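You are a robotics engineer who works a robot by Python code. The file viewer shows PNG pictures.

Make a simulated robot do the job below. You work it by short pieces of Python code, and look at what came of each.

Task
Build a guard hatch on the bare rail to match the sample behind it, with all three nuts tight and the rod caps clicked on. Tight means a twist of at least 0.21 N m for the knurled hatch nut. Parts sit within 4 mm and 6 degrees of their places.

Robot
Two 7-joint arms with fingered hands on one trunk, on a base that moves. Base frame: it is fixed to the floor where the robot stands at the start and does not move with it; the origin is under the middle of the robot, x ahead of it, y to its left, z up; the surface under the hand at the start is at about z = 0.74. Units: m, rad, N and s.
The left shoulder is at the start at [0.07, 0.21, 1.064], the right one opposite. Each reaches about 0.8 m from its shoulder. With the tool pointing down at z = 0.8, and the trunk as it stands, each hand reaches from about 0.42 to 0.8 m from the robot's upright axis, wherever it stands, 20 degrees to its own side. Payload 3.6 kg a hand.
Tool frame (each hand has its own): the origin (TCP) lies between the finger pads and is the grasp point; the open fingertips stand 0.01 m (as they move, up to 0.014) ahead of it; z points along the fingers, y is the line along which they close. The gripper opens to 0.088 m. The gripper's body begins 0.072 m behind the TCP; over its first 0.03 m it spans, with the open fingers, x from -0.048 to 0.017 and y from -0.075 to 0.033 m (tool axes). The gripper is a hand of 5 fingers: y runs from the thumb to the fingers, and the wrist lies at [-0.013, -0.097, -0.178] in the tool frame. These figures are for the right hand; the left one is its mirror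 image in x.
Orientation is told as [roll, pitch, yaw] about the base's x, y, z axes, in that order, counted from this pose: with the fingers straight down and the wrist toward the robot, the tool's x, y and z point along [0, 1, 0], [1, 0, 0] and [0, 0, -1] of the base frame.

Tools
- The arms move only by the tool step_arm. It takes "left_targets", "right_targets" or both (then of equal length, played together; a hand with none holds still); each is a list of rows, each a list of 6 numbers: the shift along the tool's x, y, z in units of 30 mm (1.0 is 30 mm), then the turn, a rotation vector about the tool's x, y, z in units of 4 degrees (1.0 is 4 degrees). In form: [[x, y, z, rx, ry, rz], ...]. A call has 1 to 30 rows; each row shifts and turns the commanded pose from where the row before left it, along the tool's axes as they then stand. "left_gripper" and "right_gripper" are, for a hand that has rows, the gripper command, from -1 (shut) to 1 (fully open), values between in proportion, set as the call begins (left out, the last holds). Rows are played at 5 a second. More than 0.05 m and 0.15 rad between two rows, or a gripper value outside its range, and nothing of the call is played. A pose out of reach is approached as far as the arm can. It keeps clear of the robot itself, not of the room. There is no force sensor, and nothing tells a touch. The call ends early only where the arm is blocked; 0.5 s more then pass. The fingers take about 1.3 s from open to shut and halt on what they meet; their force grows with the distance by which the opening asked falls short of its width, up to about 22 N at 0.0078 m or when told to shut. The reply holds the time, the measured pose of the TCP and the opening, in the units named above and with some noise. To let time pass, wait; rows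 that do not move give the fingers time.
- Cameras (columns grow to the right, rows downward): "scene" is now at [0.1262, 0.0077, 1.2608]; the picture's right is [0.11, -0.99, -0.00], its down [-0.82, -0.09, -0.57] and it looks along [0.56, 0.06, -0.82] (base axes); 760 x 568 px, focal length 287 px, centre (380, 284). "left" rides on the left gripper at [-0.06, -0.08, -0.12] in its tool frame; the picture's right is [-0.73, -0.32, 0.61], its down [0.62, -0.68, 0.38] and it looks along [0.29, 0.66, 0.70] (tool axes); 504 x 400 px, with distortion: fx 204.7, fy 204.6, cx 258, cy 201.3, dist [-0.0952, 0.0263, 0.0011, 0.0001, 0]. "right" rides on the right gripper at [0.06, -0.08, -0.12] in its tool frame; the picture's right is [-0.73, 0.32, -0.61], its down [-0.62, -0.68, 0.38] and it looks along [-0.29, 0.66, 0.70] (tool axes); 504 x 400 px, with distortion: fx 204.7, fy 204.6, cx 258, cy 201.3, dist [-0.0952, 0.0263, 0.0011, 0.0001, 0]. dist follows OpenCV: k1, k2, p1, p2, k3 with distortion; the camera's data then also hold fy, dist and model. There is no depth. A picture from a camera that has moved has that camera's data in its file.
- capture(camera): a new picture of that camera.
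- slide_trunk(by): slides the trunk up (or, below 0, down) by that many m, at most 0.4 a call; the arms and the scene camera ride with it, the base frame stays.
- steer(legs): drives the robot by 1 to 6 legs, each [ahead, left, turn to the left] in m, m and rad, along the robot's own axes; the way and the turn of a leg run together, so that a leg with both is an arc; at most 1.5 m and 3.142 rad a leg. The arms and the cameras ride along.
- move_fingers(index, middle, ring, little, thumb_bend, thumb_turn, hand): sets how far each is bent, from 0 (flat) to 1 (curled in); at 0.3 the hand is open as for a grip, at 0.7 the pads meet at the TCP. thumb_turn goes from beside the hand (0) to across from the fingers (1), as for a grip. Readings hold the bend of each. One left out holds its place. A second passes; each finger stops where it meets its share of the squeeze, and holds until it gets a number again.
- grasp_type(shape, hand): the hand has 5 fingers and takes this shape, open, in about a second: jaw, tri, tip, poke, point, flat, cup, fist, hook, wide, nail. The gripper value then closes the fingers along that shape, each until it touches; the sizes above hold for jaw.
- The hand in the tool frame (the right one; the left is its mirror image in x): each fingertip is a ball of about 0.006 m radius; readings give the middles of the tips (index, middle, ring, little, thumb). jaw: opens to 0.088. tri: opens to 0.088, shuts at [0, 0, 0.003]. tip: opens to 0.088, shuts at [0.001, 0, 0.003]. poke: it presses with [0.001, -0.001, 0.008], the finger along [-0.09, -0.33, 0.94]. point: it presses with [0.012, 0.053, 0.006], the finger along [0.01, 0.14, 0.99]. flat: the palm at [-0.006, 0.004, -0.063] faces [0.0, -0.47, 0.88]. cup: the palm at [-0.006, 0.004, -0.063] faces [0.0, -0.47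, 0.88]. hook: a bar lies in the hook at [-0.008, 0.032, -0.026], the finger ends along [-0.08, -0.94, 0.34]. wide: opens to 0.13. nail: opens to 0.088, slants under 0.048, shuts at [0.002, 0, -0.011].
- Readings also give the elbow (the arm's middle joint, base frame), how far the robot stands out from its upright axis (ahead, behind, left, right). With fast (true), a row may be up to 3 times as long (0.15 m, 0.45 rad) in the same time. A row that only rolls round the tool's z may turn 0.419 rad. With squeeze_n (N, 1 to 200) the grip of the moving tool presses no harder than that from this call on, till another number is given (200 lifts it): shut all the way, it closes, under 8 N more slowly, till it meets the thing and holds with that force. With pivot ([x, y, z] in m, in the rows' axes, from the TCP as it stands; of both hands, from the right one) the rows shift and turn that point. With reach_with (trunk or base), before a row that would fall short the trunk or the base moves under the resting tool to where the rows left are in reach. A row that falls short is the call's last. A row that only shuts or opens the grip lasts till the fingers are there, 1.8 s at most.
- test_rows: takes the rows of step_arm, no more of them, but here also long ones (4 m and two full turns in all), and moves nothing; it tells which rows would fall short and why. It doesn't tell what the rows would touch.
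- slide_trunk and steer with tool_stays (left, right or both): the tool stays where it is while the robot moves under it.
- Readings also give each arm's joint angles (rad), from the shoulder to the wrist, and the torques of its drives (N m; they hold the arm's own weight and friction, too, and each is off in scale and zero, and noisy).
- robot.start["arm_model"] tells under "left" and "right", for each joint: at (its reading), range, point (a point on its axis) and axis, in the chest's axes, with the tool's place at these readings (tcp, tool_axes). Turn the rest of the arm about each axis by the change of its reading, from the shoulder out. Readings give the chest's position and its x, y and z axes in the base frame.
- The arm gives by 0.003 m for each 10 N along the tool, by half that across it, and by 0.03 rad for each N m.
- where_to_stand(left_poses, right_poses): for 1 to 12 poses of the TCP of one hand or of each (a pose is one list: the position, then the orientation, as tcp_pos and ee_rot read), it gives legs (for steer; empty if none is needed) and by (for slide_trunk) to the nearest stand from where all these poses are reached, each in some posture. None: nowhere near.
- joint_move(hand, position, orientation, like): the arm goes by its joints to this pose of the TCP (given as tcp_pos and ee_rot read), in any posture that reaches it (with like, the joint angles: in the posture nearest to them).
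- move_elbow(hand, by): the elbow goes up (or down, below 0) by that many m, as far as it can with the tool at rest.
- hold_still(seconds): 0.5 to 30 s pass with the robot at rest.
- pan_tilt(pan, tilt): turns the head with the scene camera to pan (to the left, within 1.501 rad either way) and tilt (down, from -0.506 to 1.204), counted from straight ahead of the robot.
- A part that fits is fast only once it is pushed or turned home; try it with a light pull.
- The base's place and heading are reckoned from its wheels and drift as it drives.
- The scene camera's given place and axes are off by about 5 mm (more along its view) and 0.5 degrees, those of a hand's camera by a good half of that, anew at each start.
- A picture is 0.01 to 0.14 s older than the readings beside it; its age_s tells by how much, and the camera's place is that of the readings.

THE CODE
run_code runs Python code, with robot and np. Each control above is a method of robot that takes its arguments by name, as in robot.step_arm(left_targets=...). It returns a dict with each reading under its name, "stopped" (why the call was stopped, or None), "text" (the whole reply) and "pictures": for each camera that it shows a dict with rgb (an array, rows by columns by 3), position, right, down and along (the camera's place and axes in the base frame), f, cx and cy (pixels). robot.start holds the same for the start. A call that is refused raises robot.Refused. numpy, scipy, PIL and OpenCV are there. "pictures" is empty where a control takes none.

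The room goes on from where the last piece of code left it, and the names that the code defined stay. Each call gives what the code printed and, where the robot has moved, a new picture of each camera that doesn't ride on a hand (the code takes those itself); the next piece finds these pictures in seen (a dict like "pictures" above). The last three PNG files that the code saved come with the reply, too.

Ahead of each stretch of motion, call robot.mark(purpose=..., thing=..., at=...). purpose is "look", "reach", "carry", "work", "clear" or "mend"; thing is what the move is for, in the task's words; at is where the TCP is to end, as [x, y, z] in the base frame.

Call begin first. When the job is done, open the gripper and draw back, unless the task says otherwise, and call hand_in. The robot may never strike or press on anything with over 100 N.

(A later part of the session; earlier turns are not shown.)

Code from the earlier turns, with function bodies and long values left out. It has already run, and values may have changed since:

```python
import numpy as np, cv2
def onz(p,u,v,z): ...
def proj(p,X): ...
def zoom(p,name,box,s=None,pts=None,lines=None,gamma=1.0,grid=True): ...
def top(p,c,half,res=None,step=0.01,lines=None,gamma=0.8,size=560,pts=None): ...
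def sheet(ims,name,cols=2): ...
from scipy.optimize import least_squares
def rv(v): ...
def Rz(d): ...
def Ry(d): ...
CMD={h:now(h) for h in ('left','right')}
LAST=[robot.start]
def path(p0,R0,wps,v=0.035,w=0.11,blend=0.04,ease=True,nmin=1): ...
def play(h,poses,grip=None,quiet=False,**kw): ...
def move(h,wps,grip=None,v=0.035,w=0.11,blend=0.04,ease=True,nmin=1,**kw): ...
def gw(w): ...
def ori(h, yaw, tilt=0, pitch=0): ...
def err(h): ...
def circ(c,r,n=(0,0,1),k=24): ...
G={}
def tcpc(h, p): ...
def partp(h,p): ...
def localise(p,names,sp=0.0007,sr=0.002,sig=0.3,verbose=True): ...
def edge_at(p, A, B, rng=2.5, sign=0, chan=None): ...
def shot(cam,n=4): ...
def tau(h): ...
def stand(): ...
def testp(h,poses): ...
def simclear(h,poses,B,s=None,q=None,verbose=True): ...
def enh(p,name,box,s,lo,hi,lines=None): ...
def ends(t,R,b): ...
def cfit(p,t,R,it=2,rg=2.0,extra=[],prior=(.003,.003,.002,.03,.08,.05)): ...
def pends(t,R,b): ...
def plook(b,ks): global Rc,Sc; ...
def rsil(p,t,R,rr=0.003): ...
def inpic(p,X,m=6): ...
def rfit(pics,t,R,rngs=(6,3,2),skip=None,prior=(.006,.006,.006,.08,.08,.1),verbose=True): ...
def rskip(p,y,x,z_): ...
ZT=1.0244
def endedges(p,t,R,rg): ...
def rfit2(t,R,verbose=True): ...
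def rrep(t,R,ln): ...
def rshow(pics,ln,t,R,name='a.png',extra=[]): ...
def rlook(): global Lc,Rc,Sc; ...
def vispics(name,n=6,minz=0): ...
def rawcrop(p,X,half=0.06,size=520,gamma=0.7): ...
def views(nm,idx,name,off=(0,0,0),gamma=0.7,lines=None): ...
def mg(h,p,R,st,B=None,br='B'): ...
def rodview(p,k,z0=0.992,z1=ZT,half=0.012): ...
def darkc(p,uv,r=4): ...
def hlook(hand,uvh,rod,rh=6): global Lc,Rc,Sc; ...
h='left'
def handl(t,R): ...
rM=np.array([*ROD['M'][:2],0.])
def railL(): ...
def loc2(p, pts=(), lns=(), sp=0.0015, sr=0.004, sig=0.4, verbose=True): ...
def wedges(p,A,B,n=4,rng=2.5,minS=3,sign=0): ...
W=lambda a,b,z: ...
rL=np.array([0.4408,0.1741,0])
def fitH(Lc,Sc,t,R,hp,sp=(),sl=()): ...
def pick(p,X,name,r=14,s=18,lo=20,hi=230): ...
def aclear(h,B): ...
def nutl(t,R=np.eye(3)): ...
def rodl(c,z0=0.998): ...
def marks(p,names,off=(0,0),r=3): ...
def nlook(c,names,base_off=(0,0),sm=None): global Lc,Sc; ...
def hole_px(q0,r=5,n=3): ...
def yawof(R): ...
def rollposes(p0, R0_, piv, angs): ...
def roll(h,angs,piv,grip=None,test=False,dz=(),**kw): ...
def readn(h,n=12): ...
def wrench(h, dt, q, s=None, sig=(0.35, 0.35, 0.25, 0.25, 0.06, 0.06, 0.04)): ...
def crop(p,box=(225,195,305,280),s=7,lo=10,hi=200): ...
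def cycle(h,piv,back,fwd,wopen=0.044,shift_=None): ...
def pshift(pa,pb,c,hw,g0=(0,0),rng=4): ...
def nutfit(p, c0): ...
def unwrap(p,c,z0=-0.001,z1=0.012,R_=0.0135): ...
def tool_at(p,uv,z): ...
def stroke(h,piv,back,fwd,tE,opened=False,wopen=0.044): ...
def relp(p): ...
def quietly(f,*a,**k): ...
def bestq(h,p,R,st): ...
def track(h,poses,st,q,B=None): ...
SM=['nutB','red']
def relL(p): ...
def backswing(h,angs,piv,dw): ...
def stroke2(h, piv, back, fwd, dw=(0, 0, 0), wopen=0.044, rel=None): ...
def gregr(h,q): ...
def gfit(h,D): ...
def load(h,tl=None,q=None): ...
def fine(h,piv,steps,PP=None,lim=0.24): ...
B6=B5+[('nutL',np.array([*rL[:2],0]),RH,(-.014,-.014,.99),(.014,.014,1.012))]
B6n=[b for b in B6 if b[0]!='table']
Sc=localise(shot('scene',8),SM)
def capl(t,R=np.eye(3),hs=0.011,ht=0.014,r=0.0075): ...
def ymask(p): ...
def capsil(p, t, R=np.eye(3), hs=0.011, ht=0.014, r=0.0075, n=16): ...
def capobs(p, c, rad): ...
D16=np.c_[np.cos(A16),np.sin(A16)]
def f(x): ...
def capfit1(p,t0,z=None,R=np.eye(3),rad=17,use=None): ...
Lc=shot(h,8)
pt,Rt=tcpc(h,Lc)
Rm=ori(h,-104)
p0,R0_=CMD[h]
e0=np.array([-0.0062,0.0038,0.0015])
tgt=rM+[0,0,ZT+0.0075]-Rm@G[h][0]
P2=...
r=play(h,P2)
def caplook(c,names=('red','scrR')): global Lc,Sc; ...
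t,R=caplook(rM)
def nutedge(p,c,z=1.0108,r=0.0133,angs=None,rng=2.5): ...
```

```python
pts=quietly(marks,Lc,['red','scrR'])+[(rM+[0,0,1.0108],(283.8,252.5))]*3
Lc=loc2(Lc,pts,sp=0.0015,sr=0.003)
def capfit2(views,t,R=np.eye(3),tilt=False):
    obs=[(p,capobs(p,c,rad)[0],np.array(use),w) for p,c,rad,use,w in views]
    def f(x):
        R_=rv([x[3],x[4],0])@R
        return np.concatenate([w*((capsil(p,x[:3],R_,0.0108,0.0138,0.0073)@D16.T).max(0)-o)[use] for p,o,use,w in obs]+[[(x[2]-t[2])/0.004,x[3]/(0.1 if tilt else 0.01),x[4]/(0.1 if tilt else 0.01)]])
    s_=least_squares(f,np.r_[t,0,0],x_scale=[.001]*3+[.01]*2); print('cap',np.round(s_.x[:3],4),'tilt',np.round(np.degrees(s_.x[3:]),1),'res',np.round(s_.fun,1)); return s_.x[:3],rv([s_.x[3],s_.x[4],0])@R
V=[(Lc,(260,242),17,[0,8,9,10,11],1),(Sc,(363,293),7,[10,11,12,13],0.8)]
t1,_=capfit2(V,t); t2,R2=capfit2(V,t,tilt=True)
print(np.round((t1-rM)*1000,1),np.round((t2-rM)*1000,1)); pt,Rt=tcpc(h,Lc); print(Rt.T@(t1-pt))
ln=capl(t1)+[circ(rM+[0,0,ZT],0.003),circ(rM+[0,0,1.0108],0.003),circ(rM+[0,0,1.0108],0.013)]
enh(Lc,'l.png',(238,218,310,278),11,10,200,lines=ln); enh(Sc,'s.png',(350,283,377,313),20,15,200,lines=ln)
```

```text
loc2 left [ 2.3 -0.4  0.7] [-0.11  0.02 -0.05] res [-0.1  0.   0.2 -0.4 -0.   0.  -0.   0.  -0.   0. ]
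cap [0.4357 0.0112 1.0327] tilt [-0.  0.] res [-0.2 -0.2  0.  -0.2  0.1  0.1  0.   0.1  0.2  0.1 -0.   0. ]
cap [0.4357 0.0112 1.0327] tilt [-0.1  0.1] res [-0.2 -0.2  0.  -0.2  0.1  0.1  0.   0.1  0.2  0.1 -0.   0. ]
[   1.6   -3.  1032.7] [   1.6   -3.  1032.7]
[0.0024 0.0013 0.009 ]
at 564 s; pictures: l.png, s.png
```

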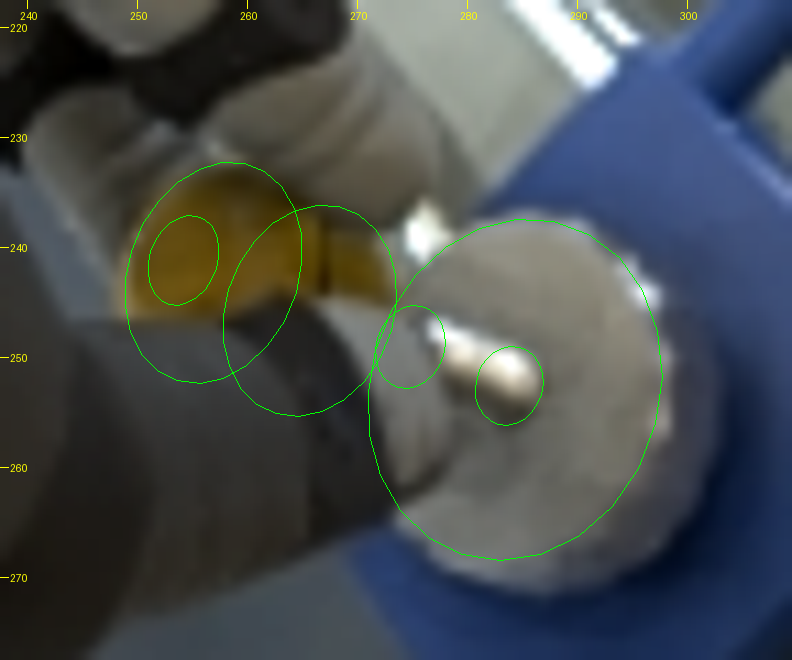

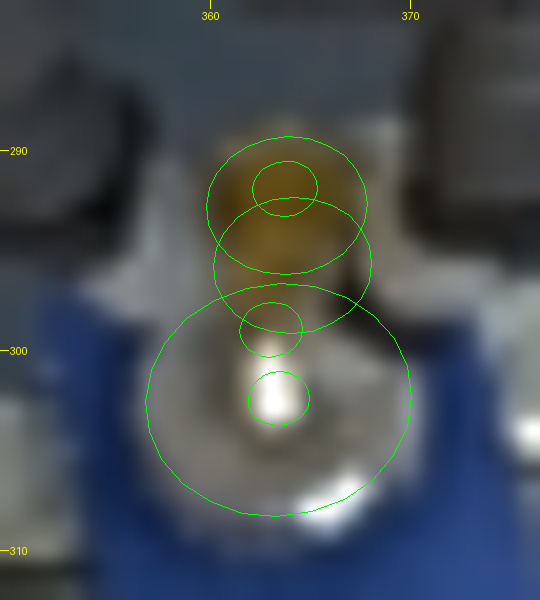

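```python
G[h]=(Rt.T@(t1-pt),Rt.T@np.eye(3)); p0,R0_=CMD[h]
r=move(h,[(p0+[-0.0016,0.003,-0.0055],R0_)],v=0.006); print(r['left_fingertips'])
def nutcirc(p,c,z=1.0108,angs=range(0,360,20),rng=2.0):
    # top rim of the nut -> pixel of its centre
    Ee=nutedge(p,c,z,0.0133,angs,rng); 
    def f(d):
        o=[]
        for A,B,uv in Ee:
            a,b=proj(p,[A,B]); n=np.array([a[1]-b[1],b[0]-a[0]]); n/=np.linalg.norm(n); o.append(n@(np.array(uv)-d-proj(p,(A+B)/2)[0]))
        return np.array(o)
    s_=least_squares(f,[0.1,0.1],loss='cauchy',f_scale=0.4); print('nut shift',np.round(s_.x,1),np.round(s_.fun,1)); return proj(p,c+[0,0,z])[0]+s_.x
Lprev=Lc; Lc=shot(h,10); Sc=localise(shot('scene',12),SM,verbose=False)
d,_=pshift(Lprev,Lc,(290,252),(10,14),(-3,-2),5); print(d,_)
pts=marks(Lc,['red','scrR'])+[(rM+[0,0,1.0108],np.array([283.8,252.5])+d)]*3
Lc=loc2(Lc,pts,sp=0.0015,sr=0.003); t,R=partp(h,Lc); qs=proj(Sc,t+[0,0,0.008])[0]
V=[(Lc,(260,242),17,[0,8,9,10,11],1),(Sc,qs,7,[10,11,12,13],0.8)]
t1,_=capfit2(V,t); print(np.round((t1-rM)*1000,1)); pt,Rt=tcpc(h,Lc); print(Rt.T@(t1-pt))
ln=capl(t1)+[circ(rM+[0,0,ZT],0.003),circ(rM+[0,0,1.0108],0.003),circ(rM+[0,0,1.0108],0.013)]
enh(Lc,'l.png',(238,218,310,278),11,10,200,lines=ln); enh(Sc,'s.png',(350,283,377,313),20,15,200,lines=ln)
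```

```text
left t=564.9 stop: None p [0.433  0.0154 1.0343] err mm [-3.9  2.9  0.5] rot err deg [-0.37  0.01 -0.12] w 0.0058 bend [0.7, 0.66, 1.0, 1.0, 0.66, 1.0]
    q [1.127, 1.239, -1.454, 2.344, 1.325, -0.808, -0.117] tau [7.21, 3.16, 5.03, 0.89, 0.05, 0.44, 0.13] elbow [0.4863, 0.4026, 1.2581] chest z 1.3066
[[-0.007, 0.0047, 0.0031], [0.0082, 0.0102, 0.003], [0.0205, -0.004, -0.0553], [0.0304, -0.0044, -0.0589], [0.0004, -0.0102, 0.0021]]
[-5.75 -2.93] 0.62
red [430.4 242.8] [-0.7  0.1]
scrR [304.8 206.2] [-1.8 -0.4]
loc2 left [ 0.6 -0.9  1.2] [ 0.25  0.11 -0.03] res [ 0.  -0.2  1.5  0.3 -0.1 -0.  -0.1 -0.  -0.1 -0. ]
part [0.4354 0.0131 1.026 ] [0.18 0.05 0.  ]
cap [0.4351 0.0132 1.0263] tilt [-0. -0.] res [-0.2 -0.3 -0.1 -0.1  0.2  0.2  0.1  0.1  0.3  0.1 -0.  -0. ]
[   1.    -0.9 1026.3]
[0.0022 0.0013 0.0087]
at 565 s; pictures: scene, l.png, s.png
```

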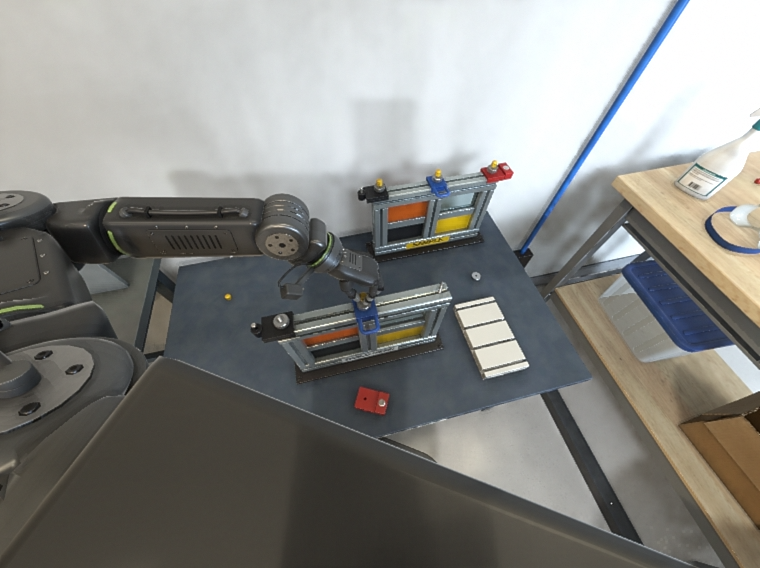

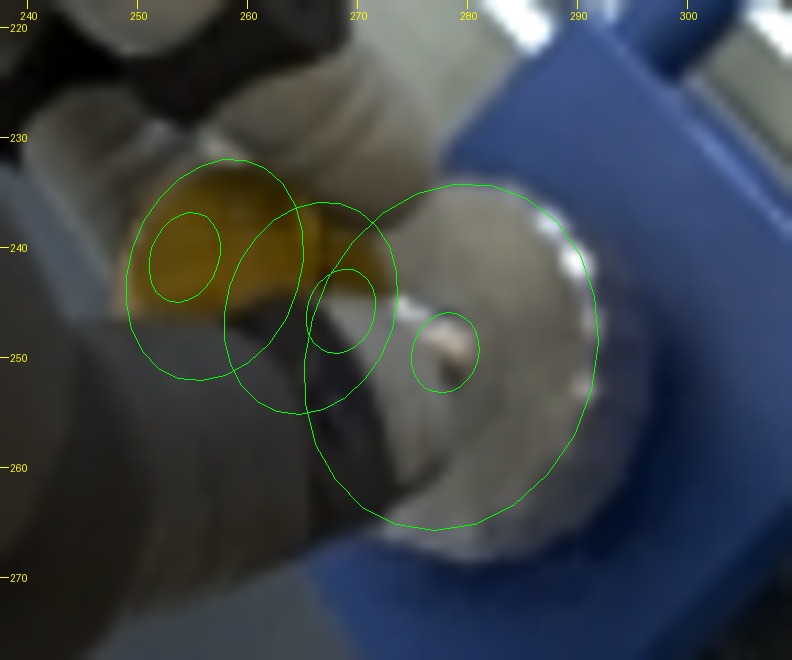

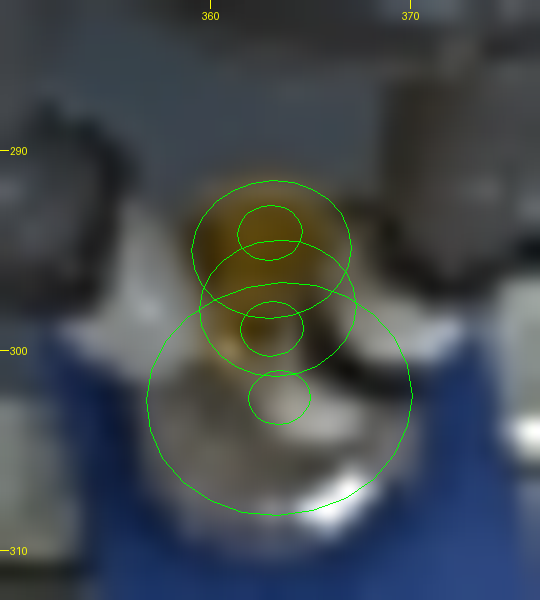

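```python
p0,R0_=CMD[h]; d=np.array([-0.001,0.0009,0]); tau0=tau(h)
r=play(h,[(p0+d+[0,0,z],R0_) for z in (-0.001,-0.003,-0.005,-0.007)]); print(r['left_fingertips']); load(h)
Lprev=Lc; Lc=shot(h,10); Sc=localise(shot('scene',12),SM,verbose=False)
print('nut',pshift(Lprev,Lc,(288,250),(8,14),(-3,-1),5),'cap',capobs(Lc,(260,242),17)[0][[0,8,9,10,11]]-capobs(Lprev,(260,242),17)[0][[0,8,9,10,11]])
enh(Lc,'l.png',(238,218,310,278),11,10,200); enh(Sc,'s.png',(350,283,377,313),20,15,200,lines=capl(rM+[0,0,1.0195]))
```

```text
left t=566.1 stop: None p [0.4301 0.0176 1.0282] err mm [-5.9  4.3  1.4] rot err deg [-0.2  -0.01 -0.2 ] w 0.0058 bend [0.7, 0.66, 1.0, 1.0, 0.66, 1.0]
    q [1.112, 1.239, -1.463, 2.342, 1.302, -0.794, -0.113] tau [6.58, 3.86, 4.43, 0.94, 0.15, 0.13, 0.04] elbow [0.4851, 0.4011, 1.2542] chest z 1.3066
[[-0.007, 0.0047, 0.0031], [0.0082, 0.0102, 0.003], [0.0205, -0.004, -0.0553], [0.0304, -0.0044, -0.0589], [0.0004, -0.0102, 0.0021]]
F [-0.8 -1.2  1.6] M [-0.045  0.007  0.05 ] sd Mz 0.069 res [-0.43  0.52  0.03  0.05  0.    0.03 -0.01]
nut (array([-5.33, -0.98]), 0.58) cap [0.1    0.9    0.5478 0.4243 0.2203]
at 566 s; pictures: scene, l.png, s.png
```

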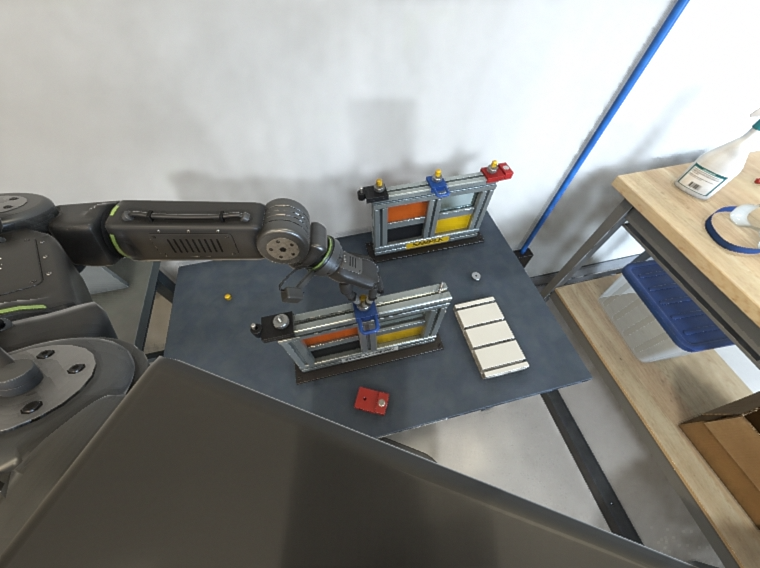

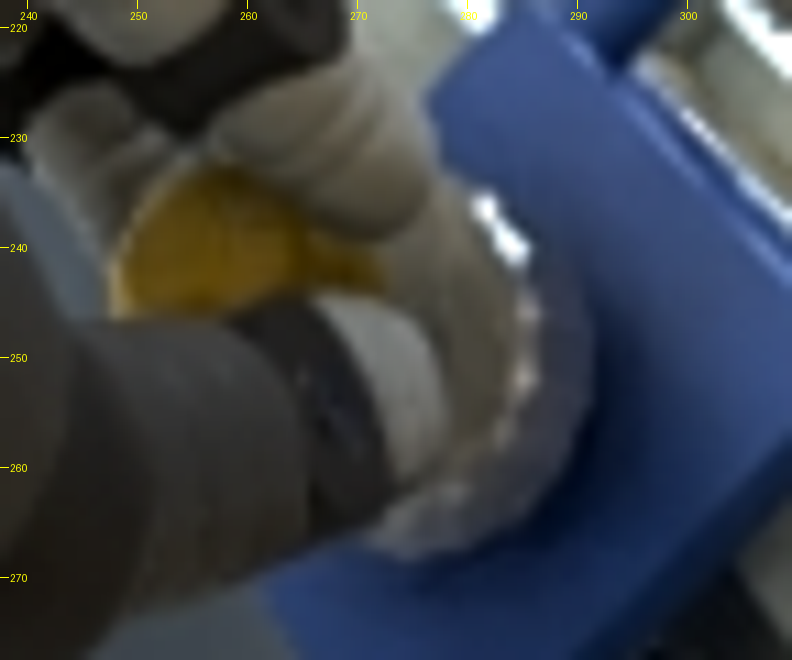

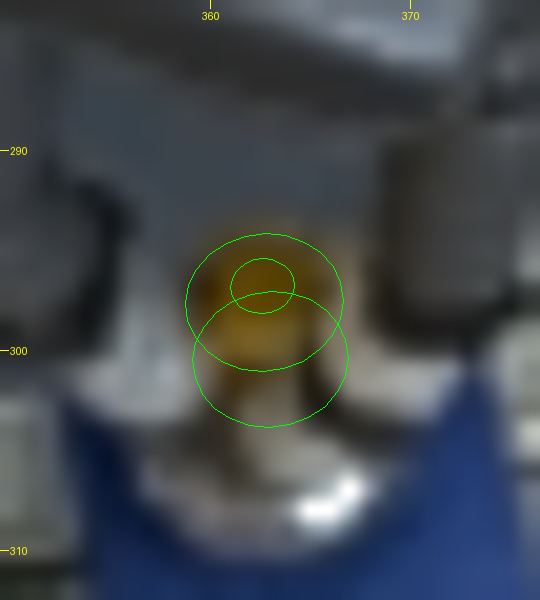

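```python
robot.mark(purpose='work',thing='rod cap',at=[float(rM[0]),float(rM[1]),1.021])
PC=[Lc]
def capstate(p0_,p):
    print('   nut',pshift(p0_,p,(287,252),(4.5,12),(-2,-1),5)[0],'cap',np.round(capobs(p,(260,242),17)[0][[8,9,10,11]]-capobs(p0_,(260,242),17)[0][[8,9,10,11]],1))
for i in range(5):
    p0,R0_=CMD[h]; r=play(h,[(p0+[0,0,-0.002 if i else -0.003],R0_)],-1 if i==0 else None,quiet=True,squeeze_n=16)
    p=shot(h,6); PC.append(p); print(round(tcpc(h,p)[0][2],4),'w',r['left_width'],end=' '); x=load(h); capstate(PC[0],p)
    if x[2]>14: break
sheet([crop(p,(240,222,300,274),7,10,200) for p in PC],'t.png',3)
```

```text
1.0244 w 0.0048 F [-0.4  0.3  1.5] M [-0.    -0.04   0.079] sd Mz 0.069 res [-0.11 -0.1   0.14 -0.24  0.04 -0.   -0.01]
   nut [-3.11 -1.48] cap [3.2 4.7 3.3 2. ]
1.0228 w 0.0038 F [-0.3 -0.8  2.7] M [ 0.002 -0.032  0.048] sd Mz 0.069 res [ 0.04 -0.1   0.05 -0.2   0.03 -0.   -0.01]
   nut [-4.   -0.37] cap [1.6 3.3 2.1 0.5]
1.0223 w 0.0042 F [1.9 0.3 5.7] M [-0.017 -0.012  0.05 ] sd Mz 0.069 res [-0.16  0.15  0.04 -0.07  0.02  0.01 -0.01]
   nut [-6.11 -1.42] cap [4.7 5.9 4.7 2.5]
1.0202 w 0.003 F [-0.9 -1.1  4.9] M [ 0.027 -0.001 -0.014] sd Mz 0.069 res [ 0.4  -0.3  -0.11 -0.01 -0.   -0.02  0.01]
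   nut [-5.39 -2.06] cap [4.6 5.3 4.5 2.4]
1.0178 w 0.0039 F [-0.5 -3.6  5.6] M [-0.022 -0.02  -0.046] sd Mz 0.069 res [-0.05  0.21 -0.03 -0.12  0.02  0.02 -0.01]
Traceback (most recent call last):
  File "code281", line 7, in <module>
    p=shot(h,6); PC.append(p); print(round(tcpc(h,p)[0][2],4),'w',r['left_width'],end=' '); x=load(h); capstate(PC[0],p)
                                                                                                       ~~~~~~~~^^^^^^^^^
  File "code281", line 4, in capstate
    print('   nut',pshift(p0_,p,(287,252),(4.5,12),(-2,-1),5)[0],'cap',np.round(capobs(p,(260,242),17)[0][[8,9,10,11]]-capobs(p0_,(260,242),17)[0][[8,9,10,11]],1))
                                                                                ~~~~~~^^^^^^^^^^^^^^^^
  File "code271", line 14, in capobs
    A=np.arange(16)*np.pi/8; return np.array([(U[k]*np.cos(t)+V[k]*np.sin(t)).max() for t in A]),k
                                              ~~~~~~~~~~~~~~~~~~~~~~~~~~~~~~~~~~~^^
ValueError: zero-size array to reduction operation maximum which has no identity
at 571 s; pictures: scene
```

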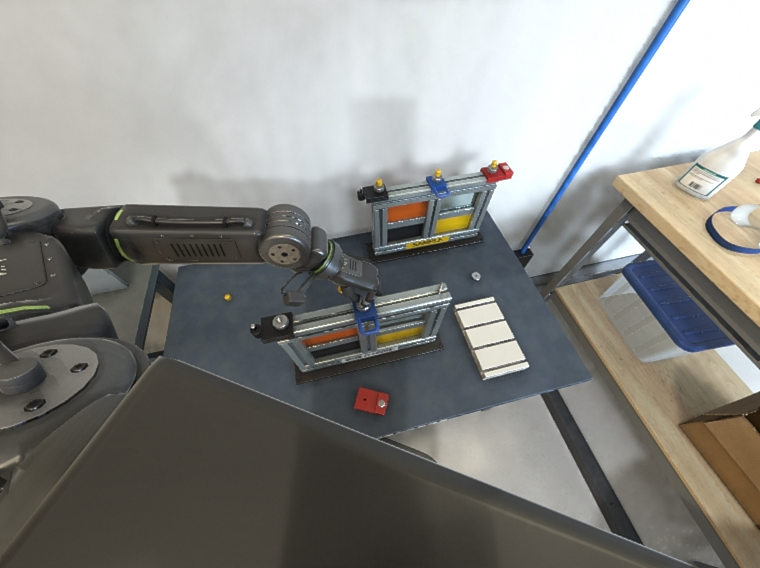

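```python
print(LAST[0]['left_fingertips'])
sheet([crop(p,(232,215,300,274),7,5,170) for p in PC],'t.png',3)
Sc=localise(shot('scene',12),SM,verbose=False); enh(Sc,'s.png',(348,283,379,315),22,15,200,lines=capl(rM+[0,0,1.0142]))
```

```text
[[-0.0048, -0.005, -0.001], [0.0109, 0.007, 0.0019], [0.0205, -0.004, -0.0553], [0.0304, -0.0044, -0.0589], [0.0017, -0.0016, 0.001]]
at 572 s; pictures: t.png, s.png
```

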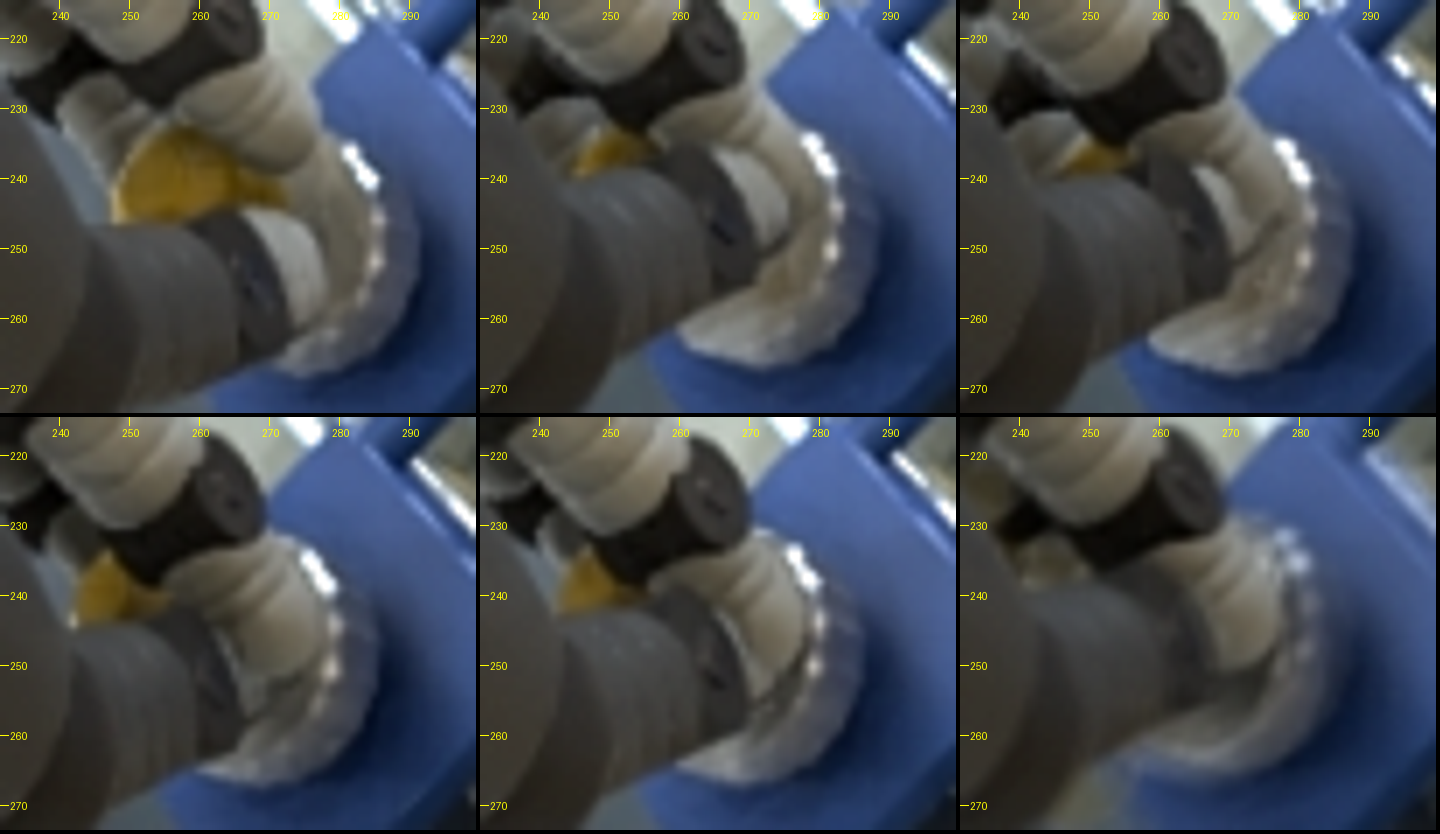

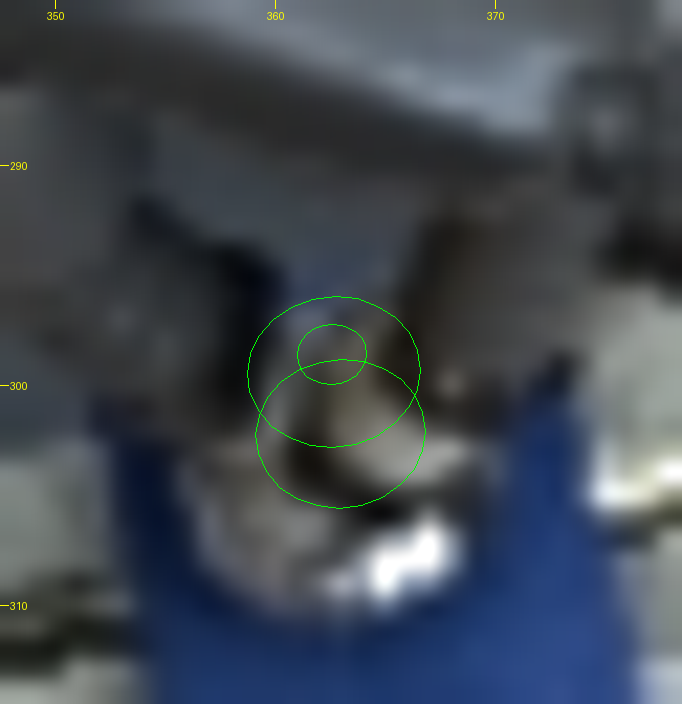

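```python
Lc=shot(h,6); Rc=shot('right',4)
zoom(Sc,'s.png',(150,150,620,460),3,gamma=0.8)
zoom(Lc,'l.png',(0,0,504,400),2,gamma=0.7)
zoom(Rc,'r.png',(0,0,504,400),2,gamma=0.8)
```

```text
at 572 s; pictures: s.png, l.png, r.png
```

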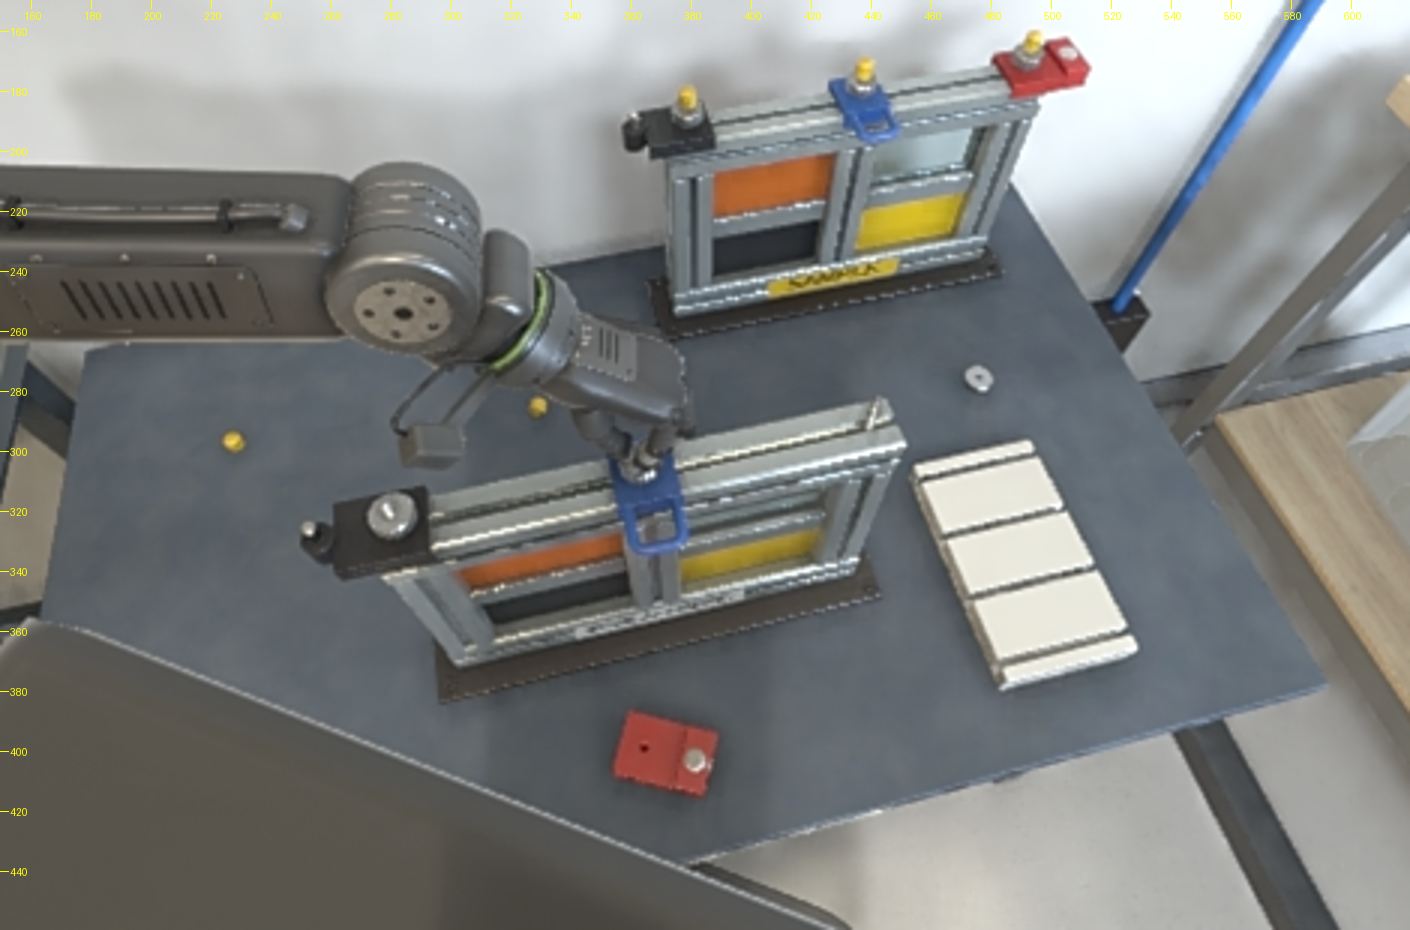

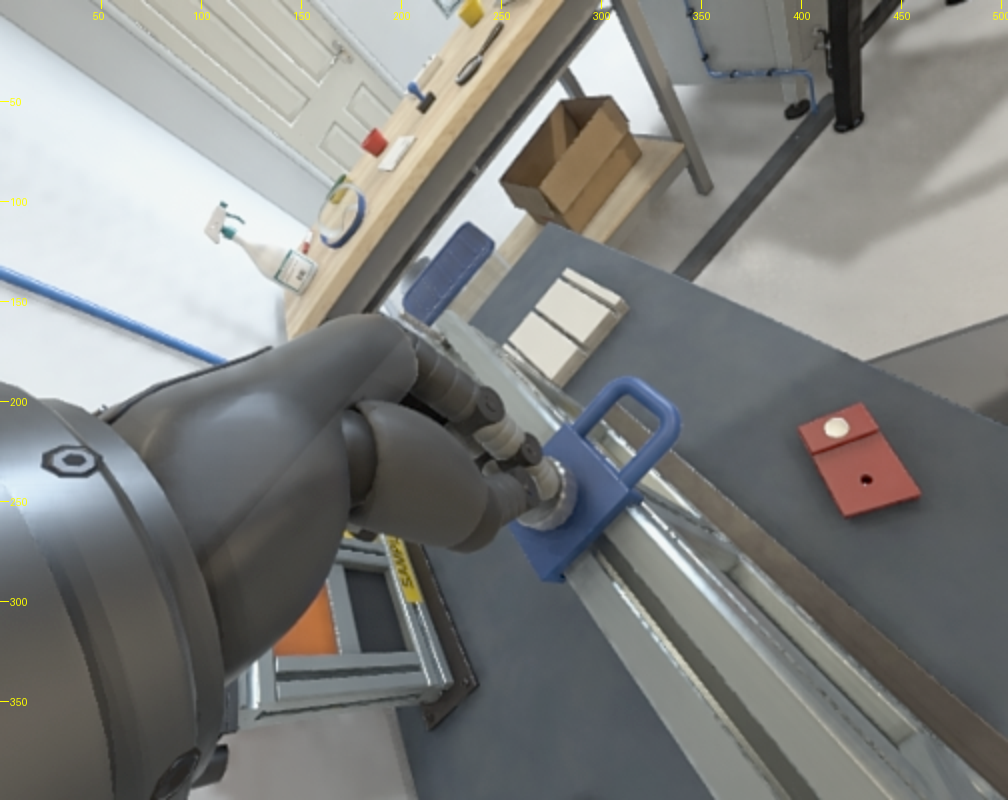

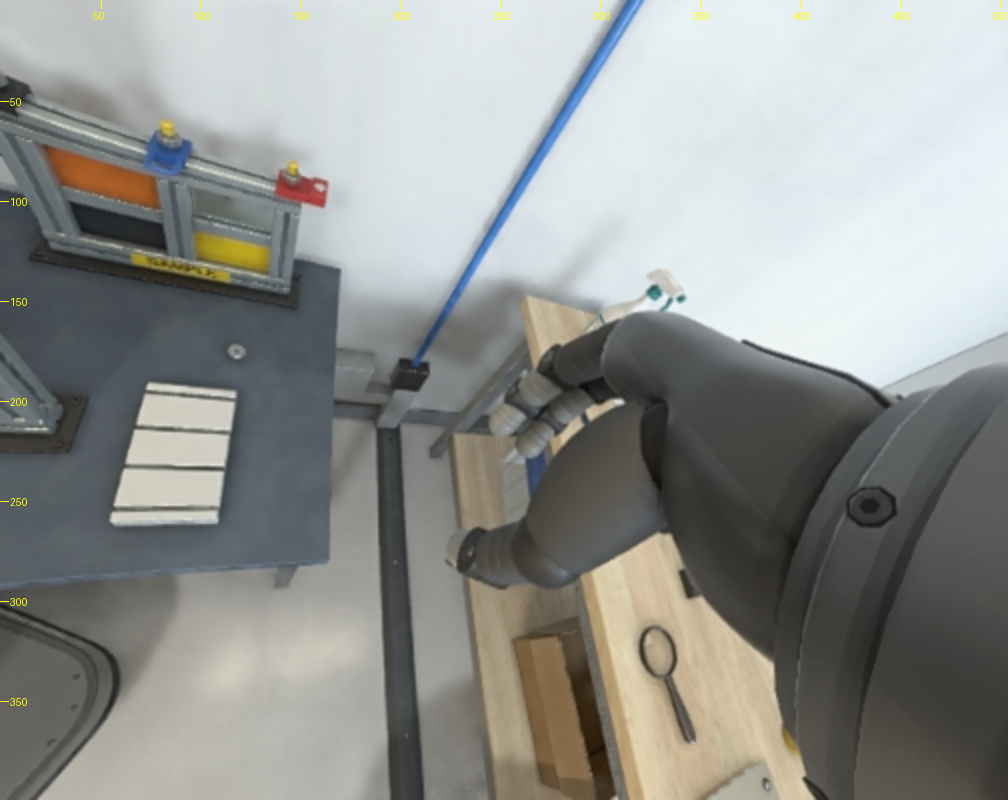

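```python
cX=onz(Sc,328.5,285.2,0.748); print(cX)
robot.mark(purpose='mend',thing='rod cap',at=[float(cX[0]),float(cX[1]),0.75])
p0,R0_=CMD[h]; Rn=ori(h,-70); e0=np.array([-0.0065,0.004,0.001])
P1=[(p0+[0,0,0.001],R0_)]*2+path(p0+[0,0,0.001],R0_,[(p0+[0,0,0.045],R0_),(np.array([0.58,0.06,1.05]),ori(h,-88)),(cX+[-0.005,0.004,0.14],Rn),(cX+[0,0,0.06]-e0,Rn)],v=0.042,w=0.145,blend=0.04)
print(len(P1),testp(h,P1)); q1=simclear(h,P1,B6n)
enh(Sc,'s.png',(318,275,340,296),30,20,220)
```

```text
[0.6698 0.0803 0.748 ]
15 every row is in reach
[(0, 0.22, 34, 'palm/rodM'), (0, 0.22, 34, 'palm/rodM'), (0, 0.2, 54, 'palm/rodM'), (0, 0.2, 79, 'palm/rodM'), (0, 0.29, 92, 'palm/rodM'), (0, 0.39, 114, 'palm/rodM'), (0, 0.49, 137, 'palm/top'), (0, 0.58, 128, 'cam/hinge'), (0, 0.68, 105, 'cam/hinge'), (0, 0.78, 87, 'cam/hinge'), (0, 0.9, 82, 'cam/hinge'), (0, 0.99, 87, 'cam/hinge'), (0, 1.02, 95, 'cam/top'), (0, 0.99, 87, 'fore/hinge'), (0, 0.94, 77, 'elbow/hinge')] 
 q [ 0.78  0.91 -1.41  1.1   1.92 -0.39 -0.85]
at 572 s; pictures: scene, s.png
```

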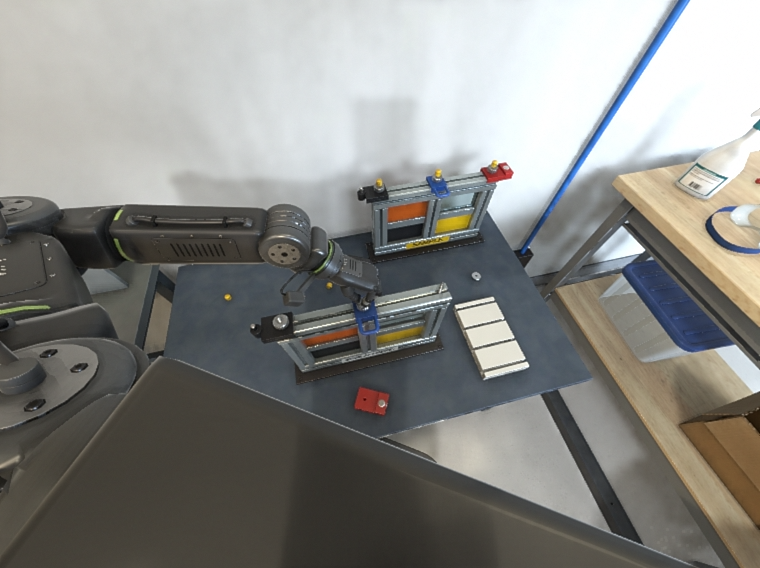

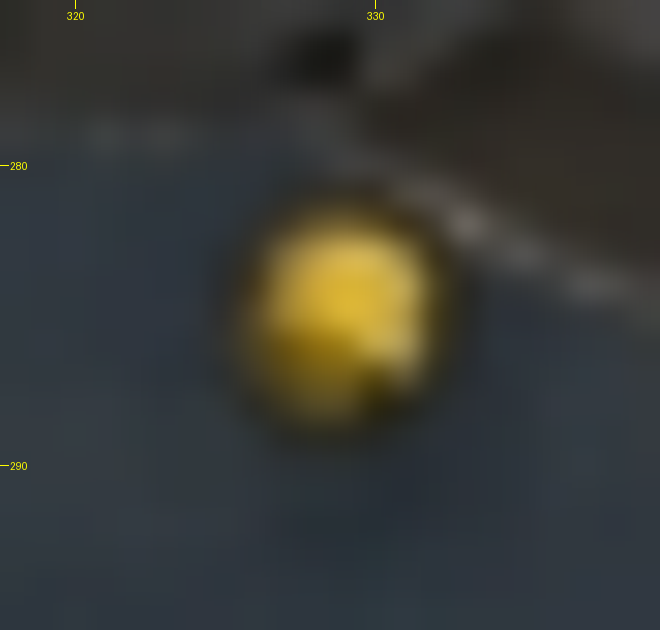

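```python
r=play(h,P1[:4],gw(0.034)); print(r['left_fingertips'])
r=robot.grasp_type(shape='tip',hand='left'); LAST[0]=r
r=play(h,P1[4:],gw(0.036)); aclear(h,B6n)
Lc=shot(h,10); Sc=localise(shot('scene',8),SM)
q=proj(Lc,cX)[0]; enh(Lc,'l.png',(q[0]-30,q[1]-30,q[0]+30,q[1]+30),14,10,230)
```

```text
left t=573.8 stop: None p [0.4435 0.0236 1.0606] err mm [-7.4  5.4  1.2] rot err deg [-0.19  0.27  0.06] w 0.0346 bend [0.54, 0.54, 0.95, 0.96, 0.54, 1.0]
    q [1.168, 1.285, -1.4, 2.349, 1.426, -0.852, -0.14] tau [7.84, 3.13, 5.63, -0.1, 0.08, 0.37, 0.12] elbow [0.4815, 0.4166, 1.2662] chest z 1.3059
[[-0.0081, 0.0232, 0.0031], [0.0078, 0.0231, 0.0024], [0.0217, -0.006, -0.0472], [0.0306, -0.0071, -0.0526], [-0.0007, -0.0243, 0.0014]]
left t=578.2 stop: None p [0.6708 0.0797 0.8055] err mm [-5.5  3.4 -1.5] rot err deg [-0.2   0.15 -0.11] w 0.0355 bend [0.53, 0.93, 0.95, 0.96, 0.54, 1.0]
    q [0.763, 0.939, -1.388, 1.168, 1.857, -0.387, -0.792] tau [10.66, 6.63, 4.51, 0.15, 0.16, 0.36, 0.09] elbow [0.4823, 0.3457, 1.163] chest z 1.3035
left arm clearance 77 mm fore/hinge
loc scene 2 [-0.1 -0.1  0. ] [-0.03  0.02 -0.02] res [0. 0.]
at 578 s; pictures: scene, l.png
```

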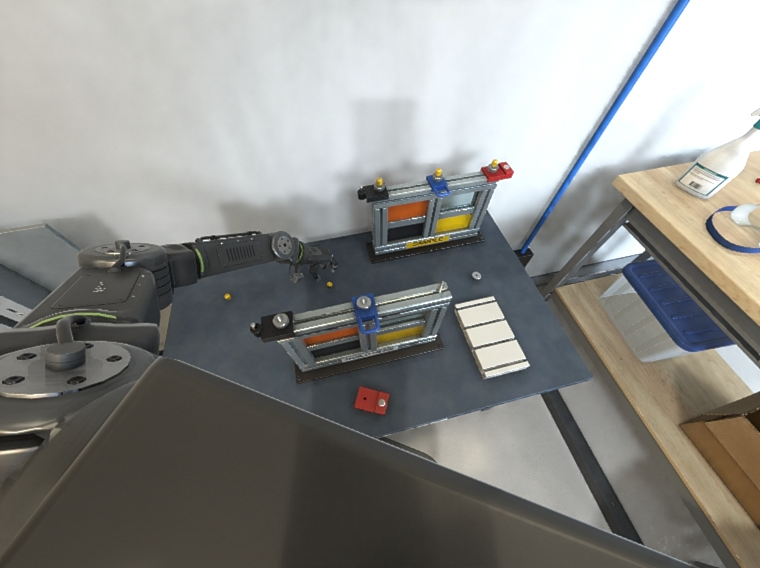

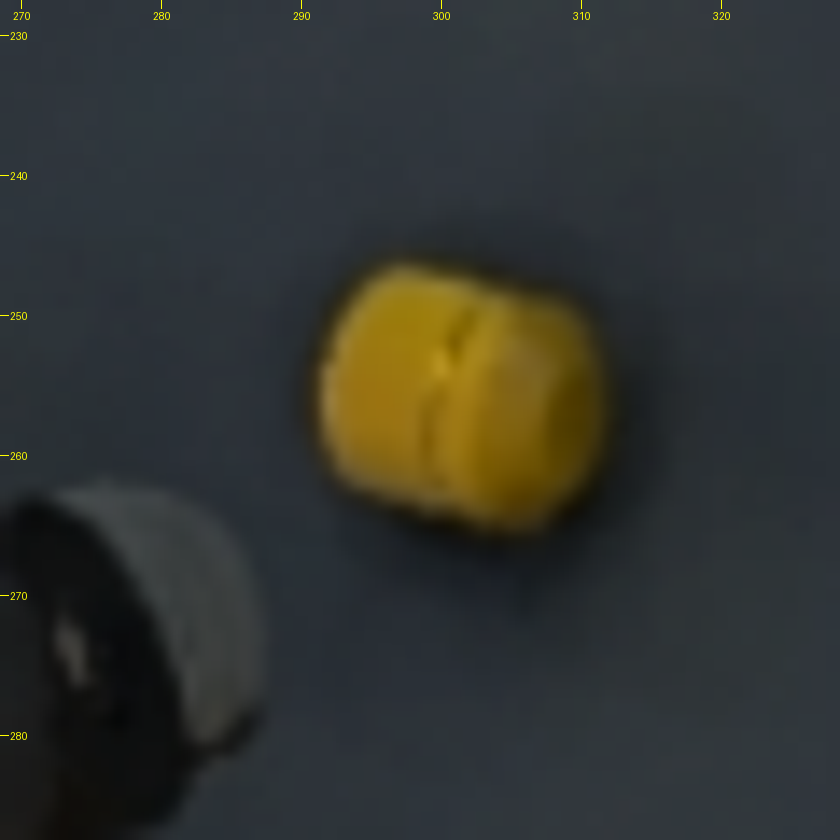

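```python
uvc=(301.5,256); c0=onz(Lc,*uvc,0.7483); print(c0)
def Rcap(az): return Rz(az)@Ry(90)   # the cap's z (toward the dome) along azimuth az
o=capobs(Lc,uvc,16)[0]; oS=capobs(Sc,proj(Sc,c0)[0],6)[0]
best_=[]
for az0 in range(0,360,45):
    f=lambda x:np.r_[(capsil(Lc,np.array([x[0],x[1],0.7483])-Rcap(x[2])@[0,0,0.007],Rcap(x[2]),x[3],x[4],0.0073)@D16.T).max(0)-o,(x[3]-0.0108)/0.002,(x[4]-0.0138)/0.002]
    s_=least_squares(f,[c0[0],c0[1],az0,0.0108,0.0138],x_scale=[.001,.001,5,.001,.001]); best_.append((round(s_.cost,2),np.round(s_.x,4).tolist()))
print(sorted(best_)[:5])
x=sorted(best_)[0][1]; cc=np.array([x[0],x[1],0.7483]); az=x[2]
q_=dict(Lc); q_['rgb']=np.clip(Lc['rgb']*1.5,0,255).astype(np.uint8)
top(q_,cc,0.02,size=600,step=0.005).save('t.png')
enh(Lc,'l.png',(284,238,320,274),18,10,200,lines=capl(cc-Rcap(az)@[0,0,0.007],Rcap(az),x[3],x[4],0.0073))
```

```text
[0.667  0.0795 0.7483]
[(np.float64(0.45), [0.6659, 0.0798, 153.3467, 0.0106, 0.0147]), (np.float64(1.03), [0.6678, 0.0788, 332.8844, 0.0112, 0.0143]), (np.float64(2.8), [0.6658, 0.0795, 168.4571, 0.0106, 0.0145]), (np.float64(3.17), [0.6679, 0.0791, -10.8365, 0.0107, 0.0146]), (np.float64(4.82), [0.6663, 0.0787, 226.5727, 0.0116, 0.014])]
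at 578 s; pictures: t.png, l.png
```

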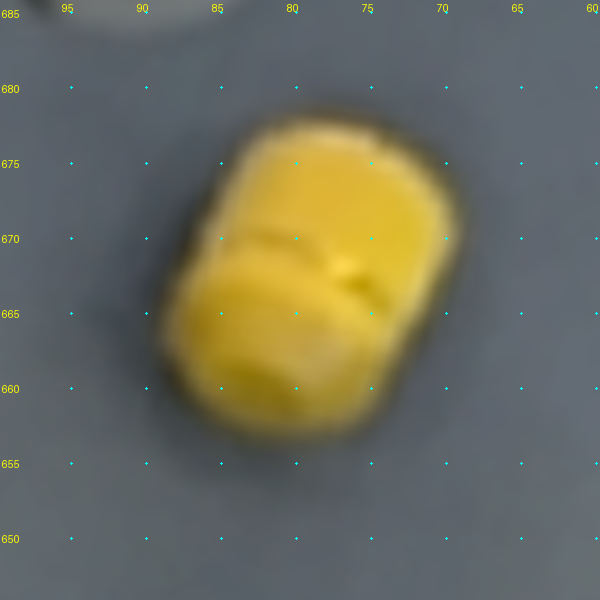

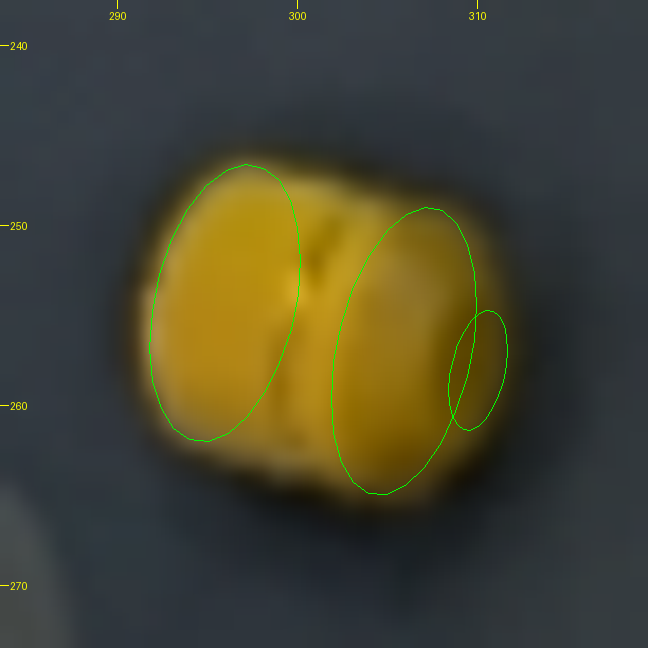

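```python
s=stand(); print(s)
for tl in (-35,-42,-48):
    Rp=ori(h,-117,tl); pp=cc-Rp[:,2]*0.0025
    print(tl,mg(h,pp,Rp,s,B6n),mg(h,pp,Rp,s,B6),'dome in tool',np.round(Rp.T@Rcap(az)[:,2],2))
for tz in (0.24,0.32):
  st=(s[0],s[1],s[2],tz)
  for tl in (42,48,55):
    print(tz,tl,'M',' '.join('%d:%s'%(y,mg(h,rM+[0,0,1.035],ori(h,y,tl),st,B6n)) for y in range(20,-141,-20)))
    print(tz,tl,'L',' '.join('%d:%s'%(y,mg(h,rL+[0,0,1.035],ori(h,y,tl),st,B6n)) for y in range(20,-141,-20)))
```

```text
(np.float64(0.047745765269956615), np.float64(0.10627885627873408), np.float64(-35.62991763286347), 0.2400000000000002)
-35 0.84/27 0.84/27 dome in tool [-0.82  0.01 -0.57]
-42 0.86/35 0.86/35 dome in tool [-0.74  0.01 -0.67]
-48 0.86/31 0.86/25 dome in tool [-0.67  0.01 -0.74]
0.24 42 M 20:-- 0:-- -20:-- -40:0.10/45 -60:0.28/45 -80:0.48/46 -100:0.53/46 -120:0.31/45 -140:0.13/45
0.24 42 L 20:-- 0:-- -20:-- -40:0.16/31 -60:0.27/35 -80:0.27/38 -100:0.25/39 -120:0.12/36 -140:0.03/36
0.24 48 M 20:-- 0:-- -20:-- -40:0.14/42 -60:0.34/43 -80:0.54/45 -100:0.39/45 -120:0.23/44 -140:0.04/43
0.24 48 L 20:-- 0:-- -20:0.05/23 -40:0.22/25 -60:0.26/30 -80:0.26/35 -100:0.20/35 -120:0.06/33 -140:--
0.24 55 M 20:-- 0:-- -20:0.03/35 -40:0.20/31 -60:0.40/40 -80:0.52/42 -100:0.29/43 -120:0.14/40 -140:--
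0.24 55 L 20:-- 0:-- -20:0.12/15 -40:0.28/18 -60:0.28/25 -80:0.27/31 -100:0.14/32 -120:-- -140:--
0.32 42 M 20:0.12/45 0:0.10/46 -20:0.16/46 -40:0.29/45 -60:0.46/45 -80:0.64/46 -100:0.56/46 -120:0.34/45 -140:0.15/45
0.32 42 L 20:-- 0:0.08/30 -20:0.20/30 -40:0.34/31 -60:0.38/35 -80:0.50/38 -100:0.39/39 -120:0.23/36 -140:0.12/36
0.32 48 M 20:0.14/43 0:0.13/43 -20:0.21/43 -40:0.34/43 -60:0.52/43 -80:0.64/45 -100:0.40/45 -120:0.25/44 -140:0.06/43
0.32 48 L 20:0.05/23 0:0.14/23 -20:0.27/23 -40:0.37/25 -60:0.38/30 -80:0.43/35 -100:0.29/35 -120:0.17/33 -140:0.07/32
0.32 55 M 20:0.17/35 0:0.18/35 -20:0.26/35 -40:0.41/37 -60:0.60/40 -80:0.52/42 -100:0.30/43 -120:0.15/40 -140:--
0.32 55 L 20:0.11/15 0:0.21/15 -20:0.34/15 -40:0.36/18 -60:0.41/25 -80:0.33/31 -100:0.19/32 -120:0.08/28 -140:--
at 578 s; pictures: none, as the robot has not moved
```

```python
Rp=ori(h,az-270,-43); pp=cc+np.array([0,0,0.0003])-Rp[:,2]*0.0023-Rcap(az)[:,2]*0.0008; print(pp)
e,E_=err(h); print(e)
P1=path(*CMD[h],[(pp-e+[0,0,0.045],ori(h,-105,-30)),(pp-e+[0,0,0.022],Rp)],v=0.03,w=0.145,blend=0.02)
print(len(P1),testp(h,P1)); simclear(h,P1+[(pp,Rp)],B6)
r=play(h,P1,gw(0.030)); aclear(h,B6); print(r['left_fingertips'])
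Lc=shot(h,10); q=proj(Lc,cc)[0]
def lying(p,cc,az,rad=17):
    o=capobs(p,proj(p,cc)[0],rad)[0]
    f=lambda x:np.r_[(capsil(p,np.array([x[0],x[1],0.7483])-Rcap(x[2])@[0,0,0.007],Rcap(x[2]),0.0106,0.0145,0.0073)@D16.T).max(0)-o,(x[2]-az)/15]
    s_=least_squares(f,[cc[0],cc[1],az],x_scale=[.001,.001,5],loss='soft_l1',f_scale=0.5); print(np.round(s_.x,4),np.round(s_.fun,1)); return np.array([s_.x[0],s_.x[1],0.7483]),s_.x[2]
c2_,az2=lying(Lc,cc,az)
enh(Lc,'l.png',(q[0]-45,q[1]-45,q[0]+35,q[1]+40),10,10,200,lines=capl(c2_-Rcap(az2)@[0,0,0.007],Rcap(az2),0.0106,0.0145,0.0073))
```

```text
[0.6652 0.0801 0.7503]
[-0.0055  0.0034 -0.0015]
9 every row is in reach
[(0, 1.0, 74, 'elbow/hinge'), (0, 1.0, 69, 'fore/hinge'), (0, 0.98, 63, 'fore/hinge'), (0, 0.96, 57, 'fore/hinge'), (0, 0.93, 50, 'fore/hinge'), (0, 0.89, 44, 'fore/hinge'), (0, 0.77, 34, 'fore/hinge'), (0, 0.5, 28, 'fore/hinge'), (0, 0.4, 24, 'fore/hinge'), (0, 0.29, 14, 'fore/hinge')] 
 q [ 0.26  0.64 -0.55  0.9   2.13 -0.6  -2.71]
left t=580.6 stop: None p [0.6631 0.0789 0.7745] err mm [-7.6  2.2  0.7] rot err deg [-0.18  0.11 -0.17] w 0.03 bend [0.56, 0.93, 0.95, 0.96, 0.57, 1.0]
    q [0.234, 0.742, -0.618, 1.063, 2.15, -0.534, -2.604] tau [8.1, 7.17, 3.99, 1.66, 0.39, -0.15, 0.01] elbow [0.4059, 0.3568, 1.0767] chest z 1.3035
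left arm clearance 26 mm fore/hinge
[[0.0005, 0.0211, 0.003], [0.0068, -0.0038, -0.0404], [0.0202, -0.0058, -0.0457], [0.0306, -0.0071, -0.0526], [0.0007, -0.0208, 0.0027]]
[  0.6645   0.0825 152.8491] [-0.2 -0.1  0.   0.2 -0.  -0.   0.1  0.1  0.3 -0.3 -0.1  0.1  0.1  0.   0.3  0.  -0. ]
at 581 s; pictures: scene, l.png
```

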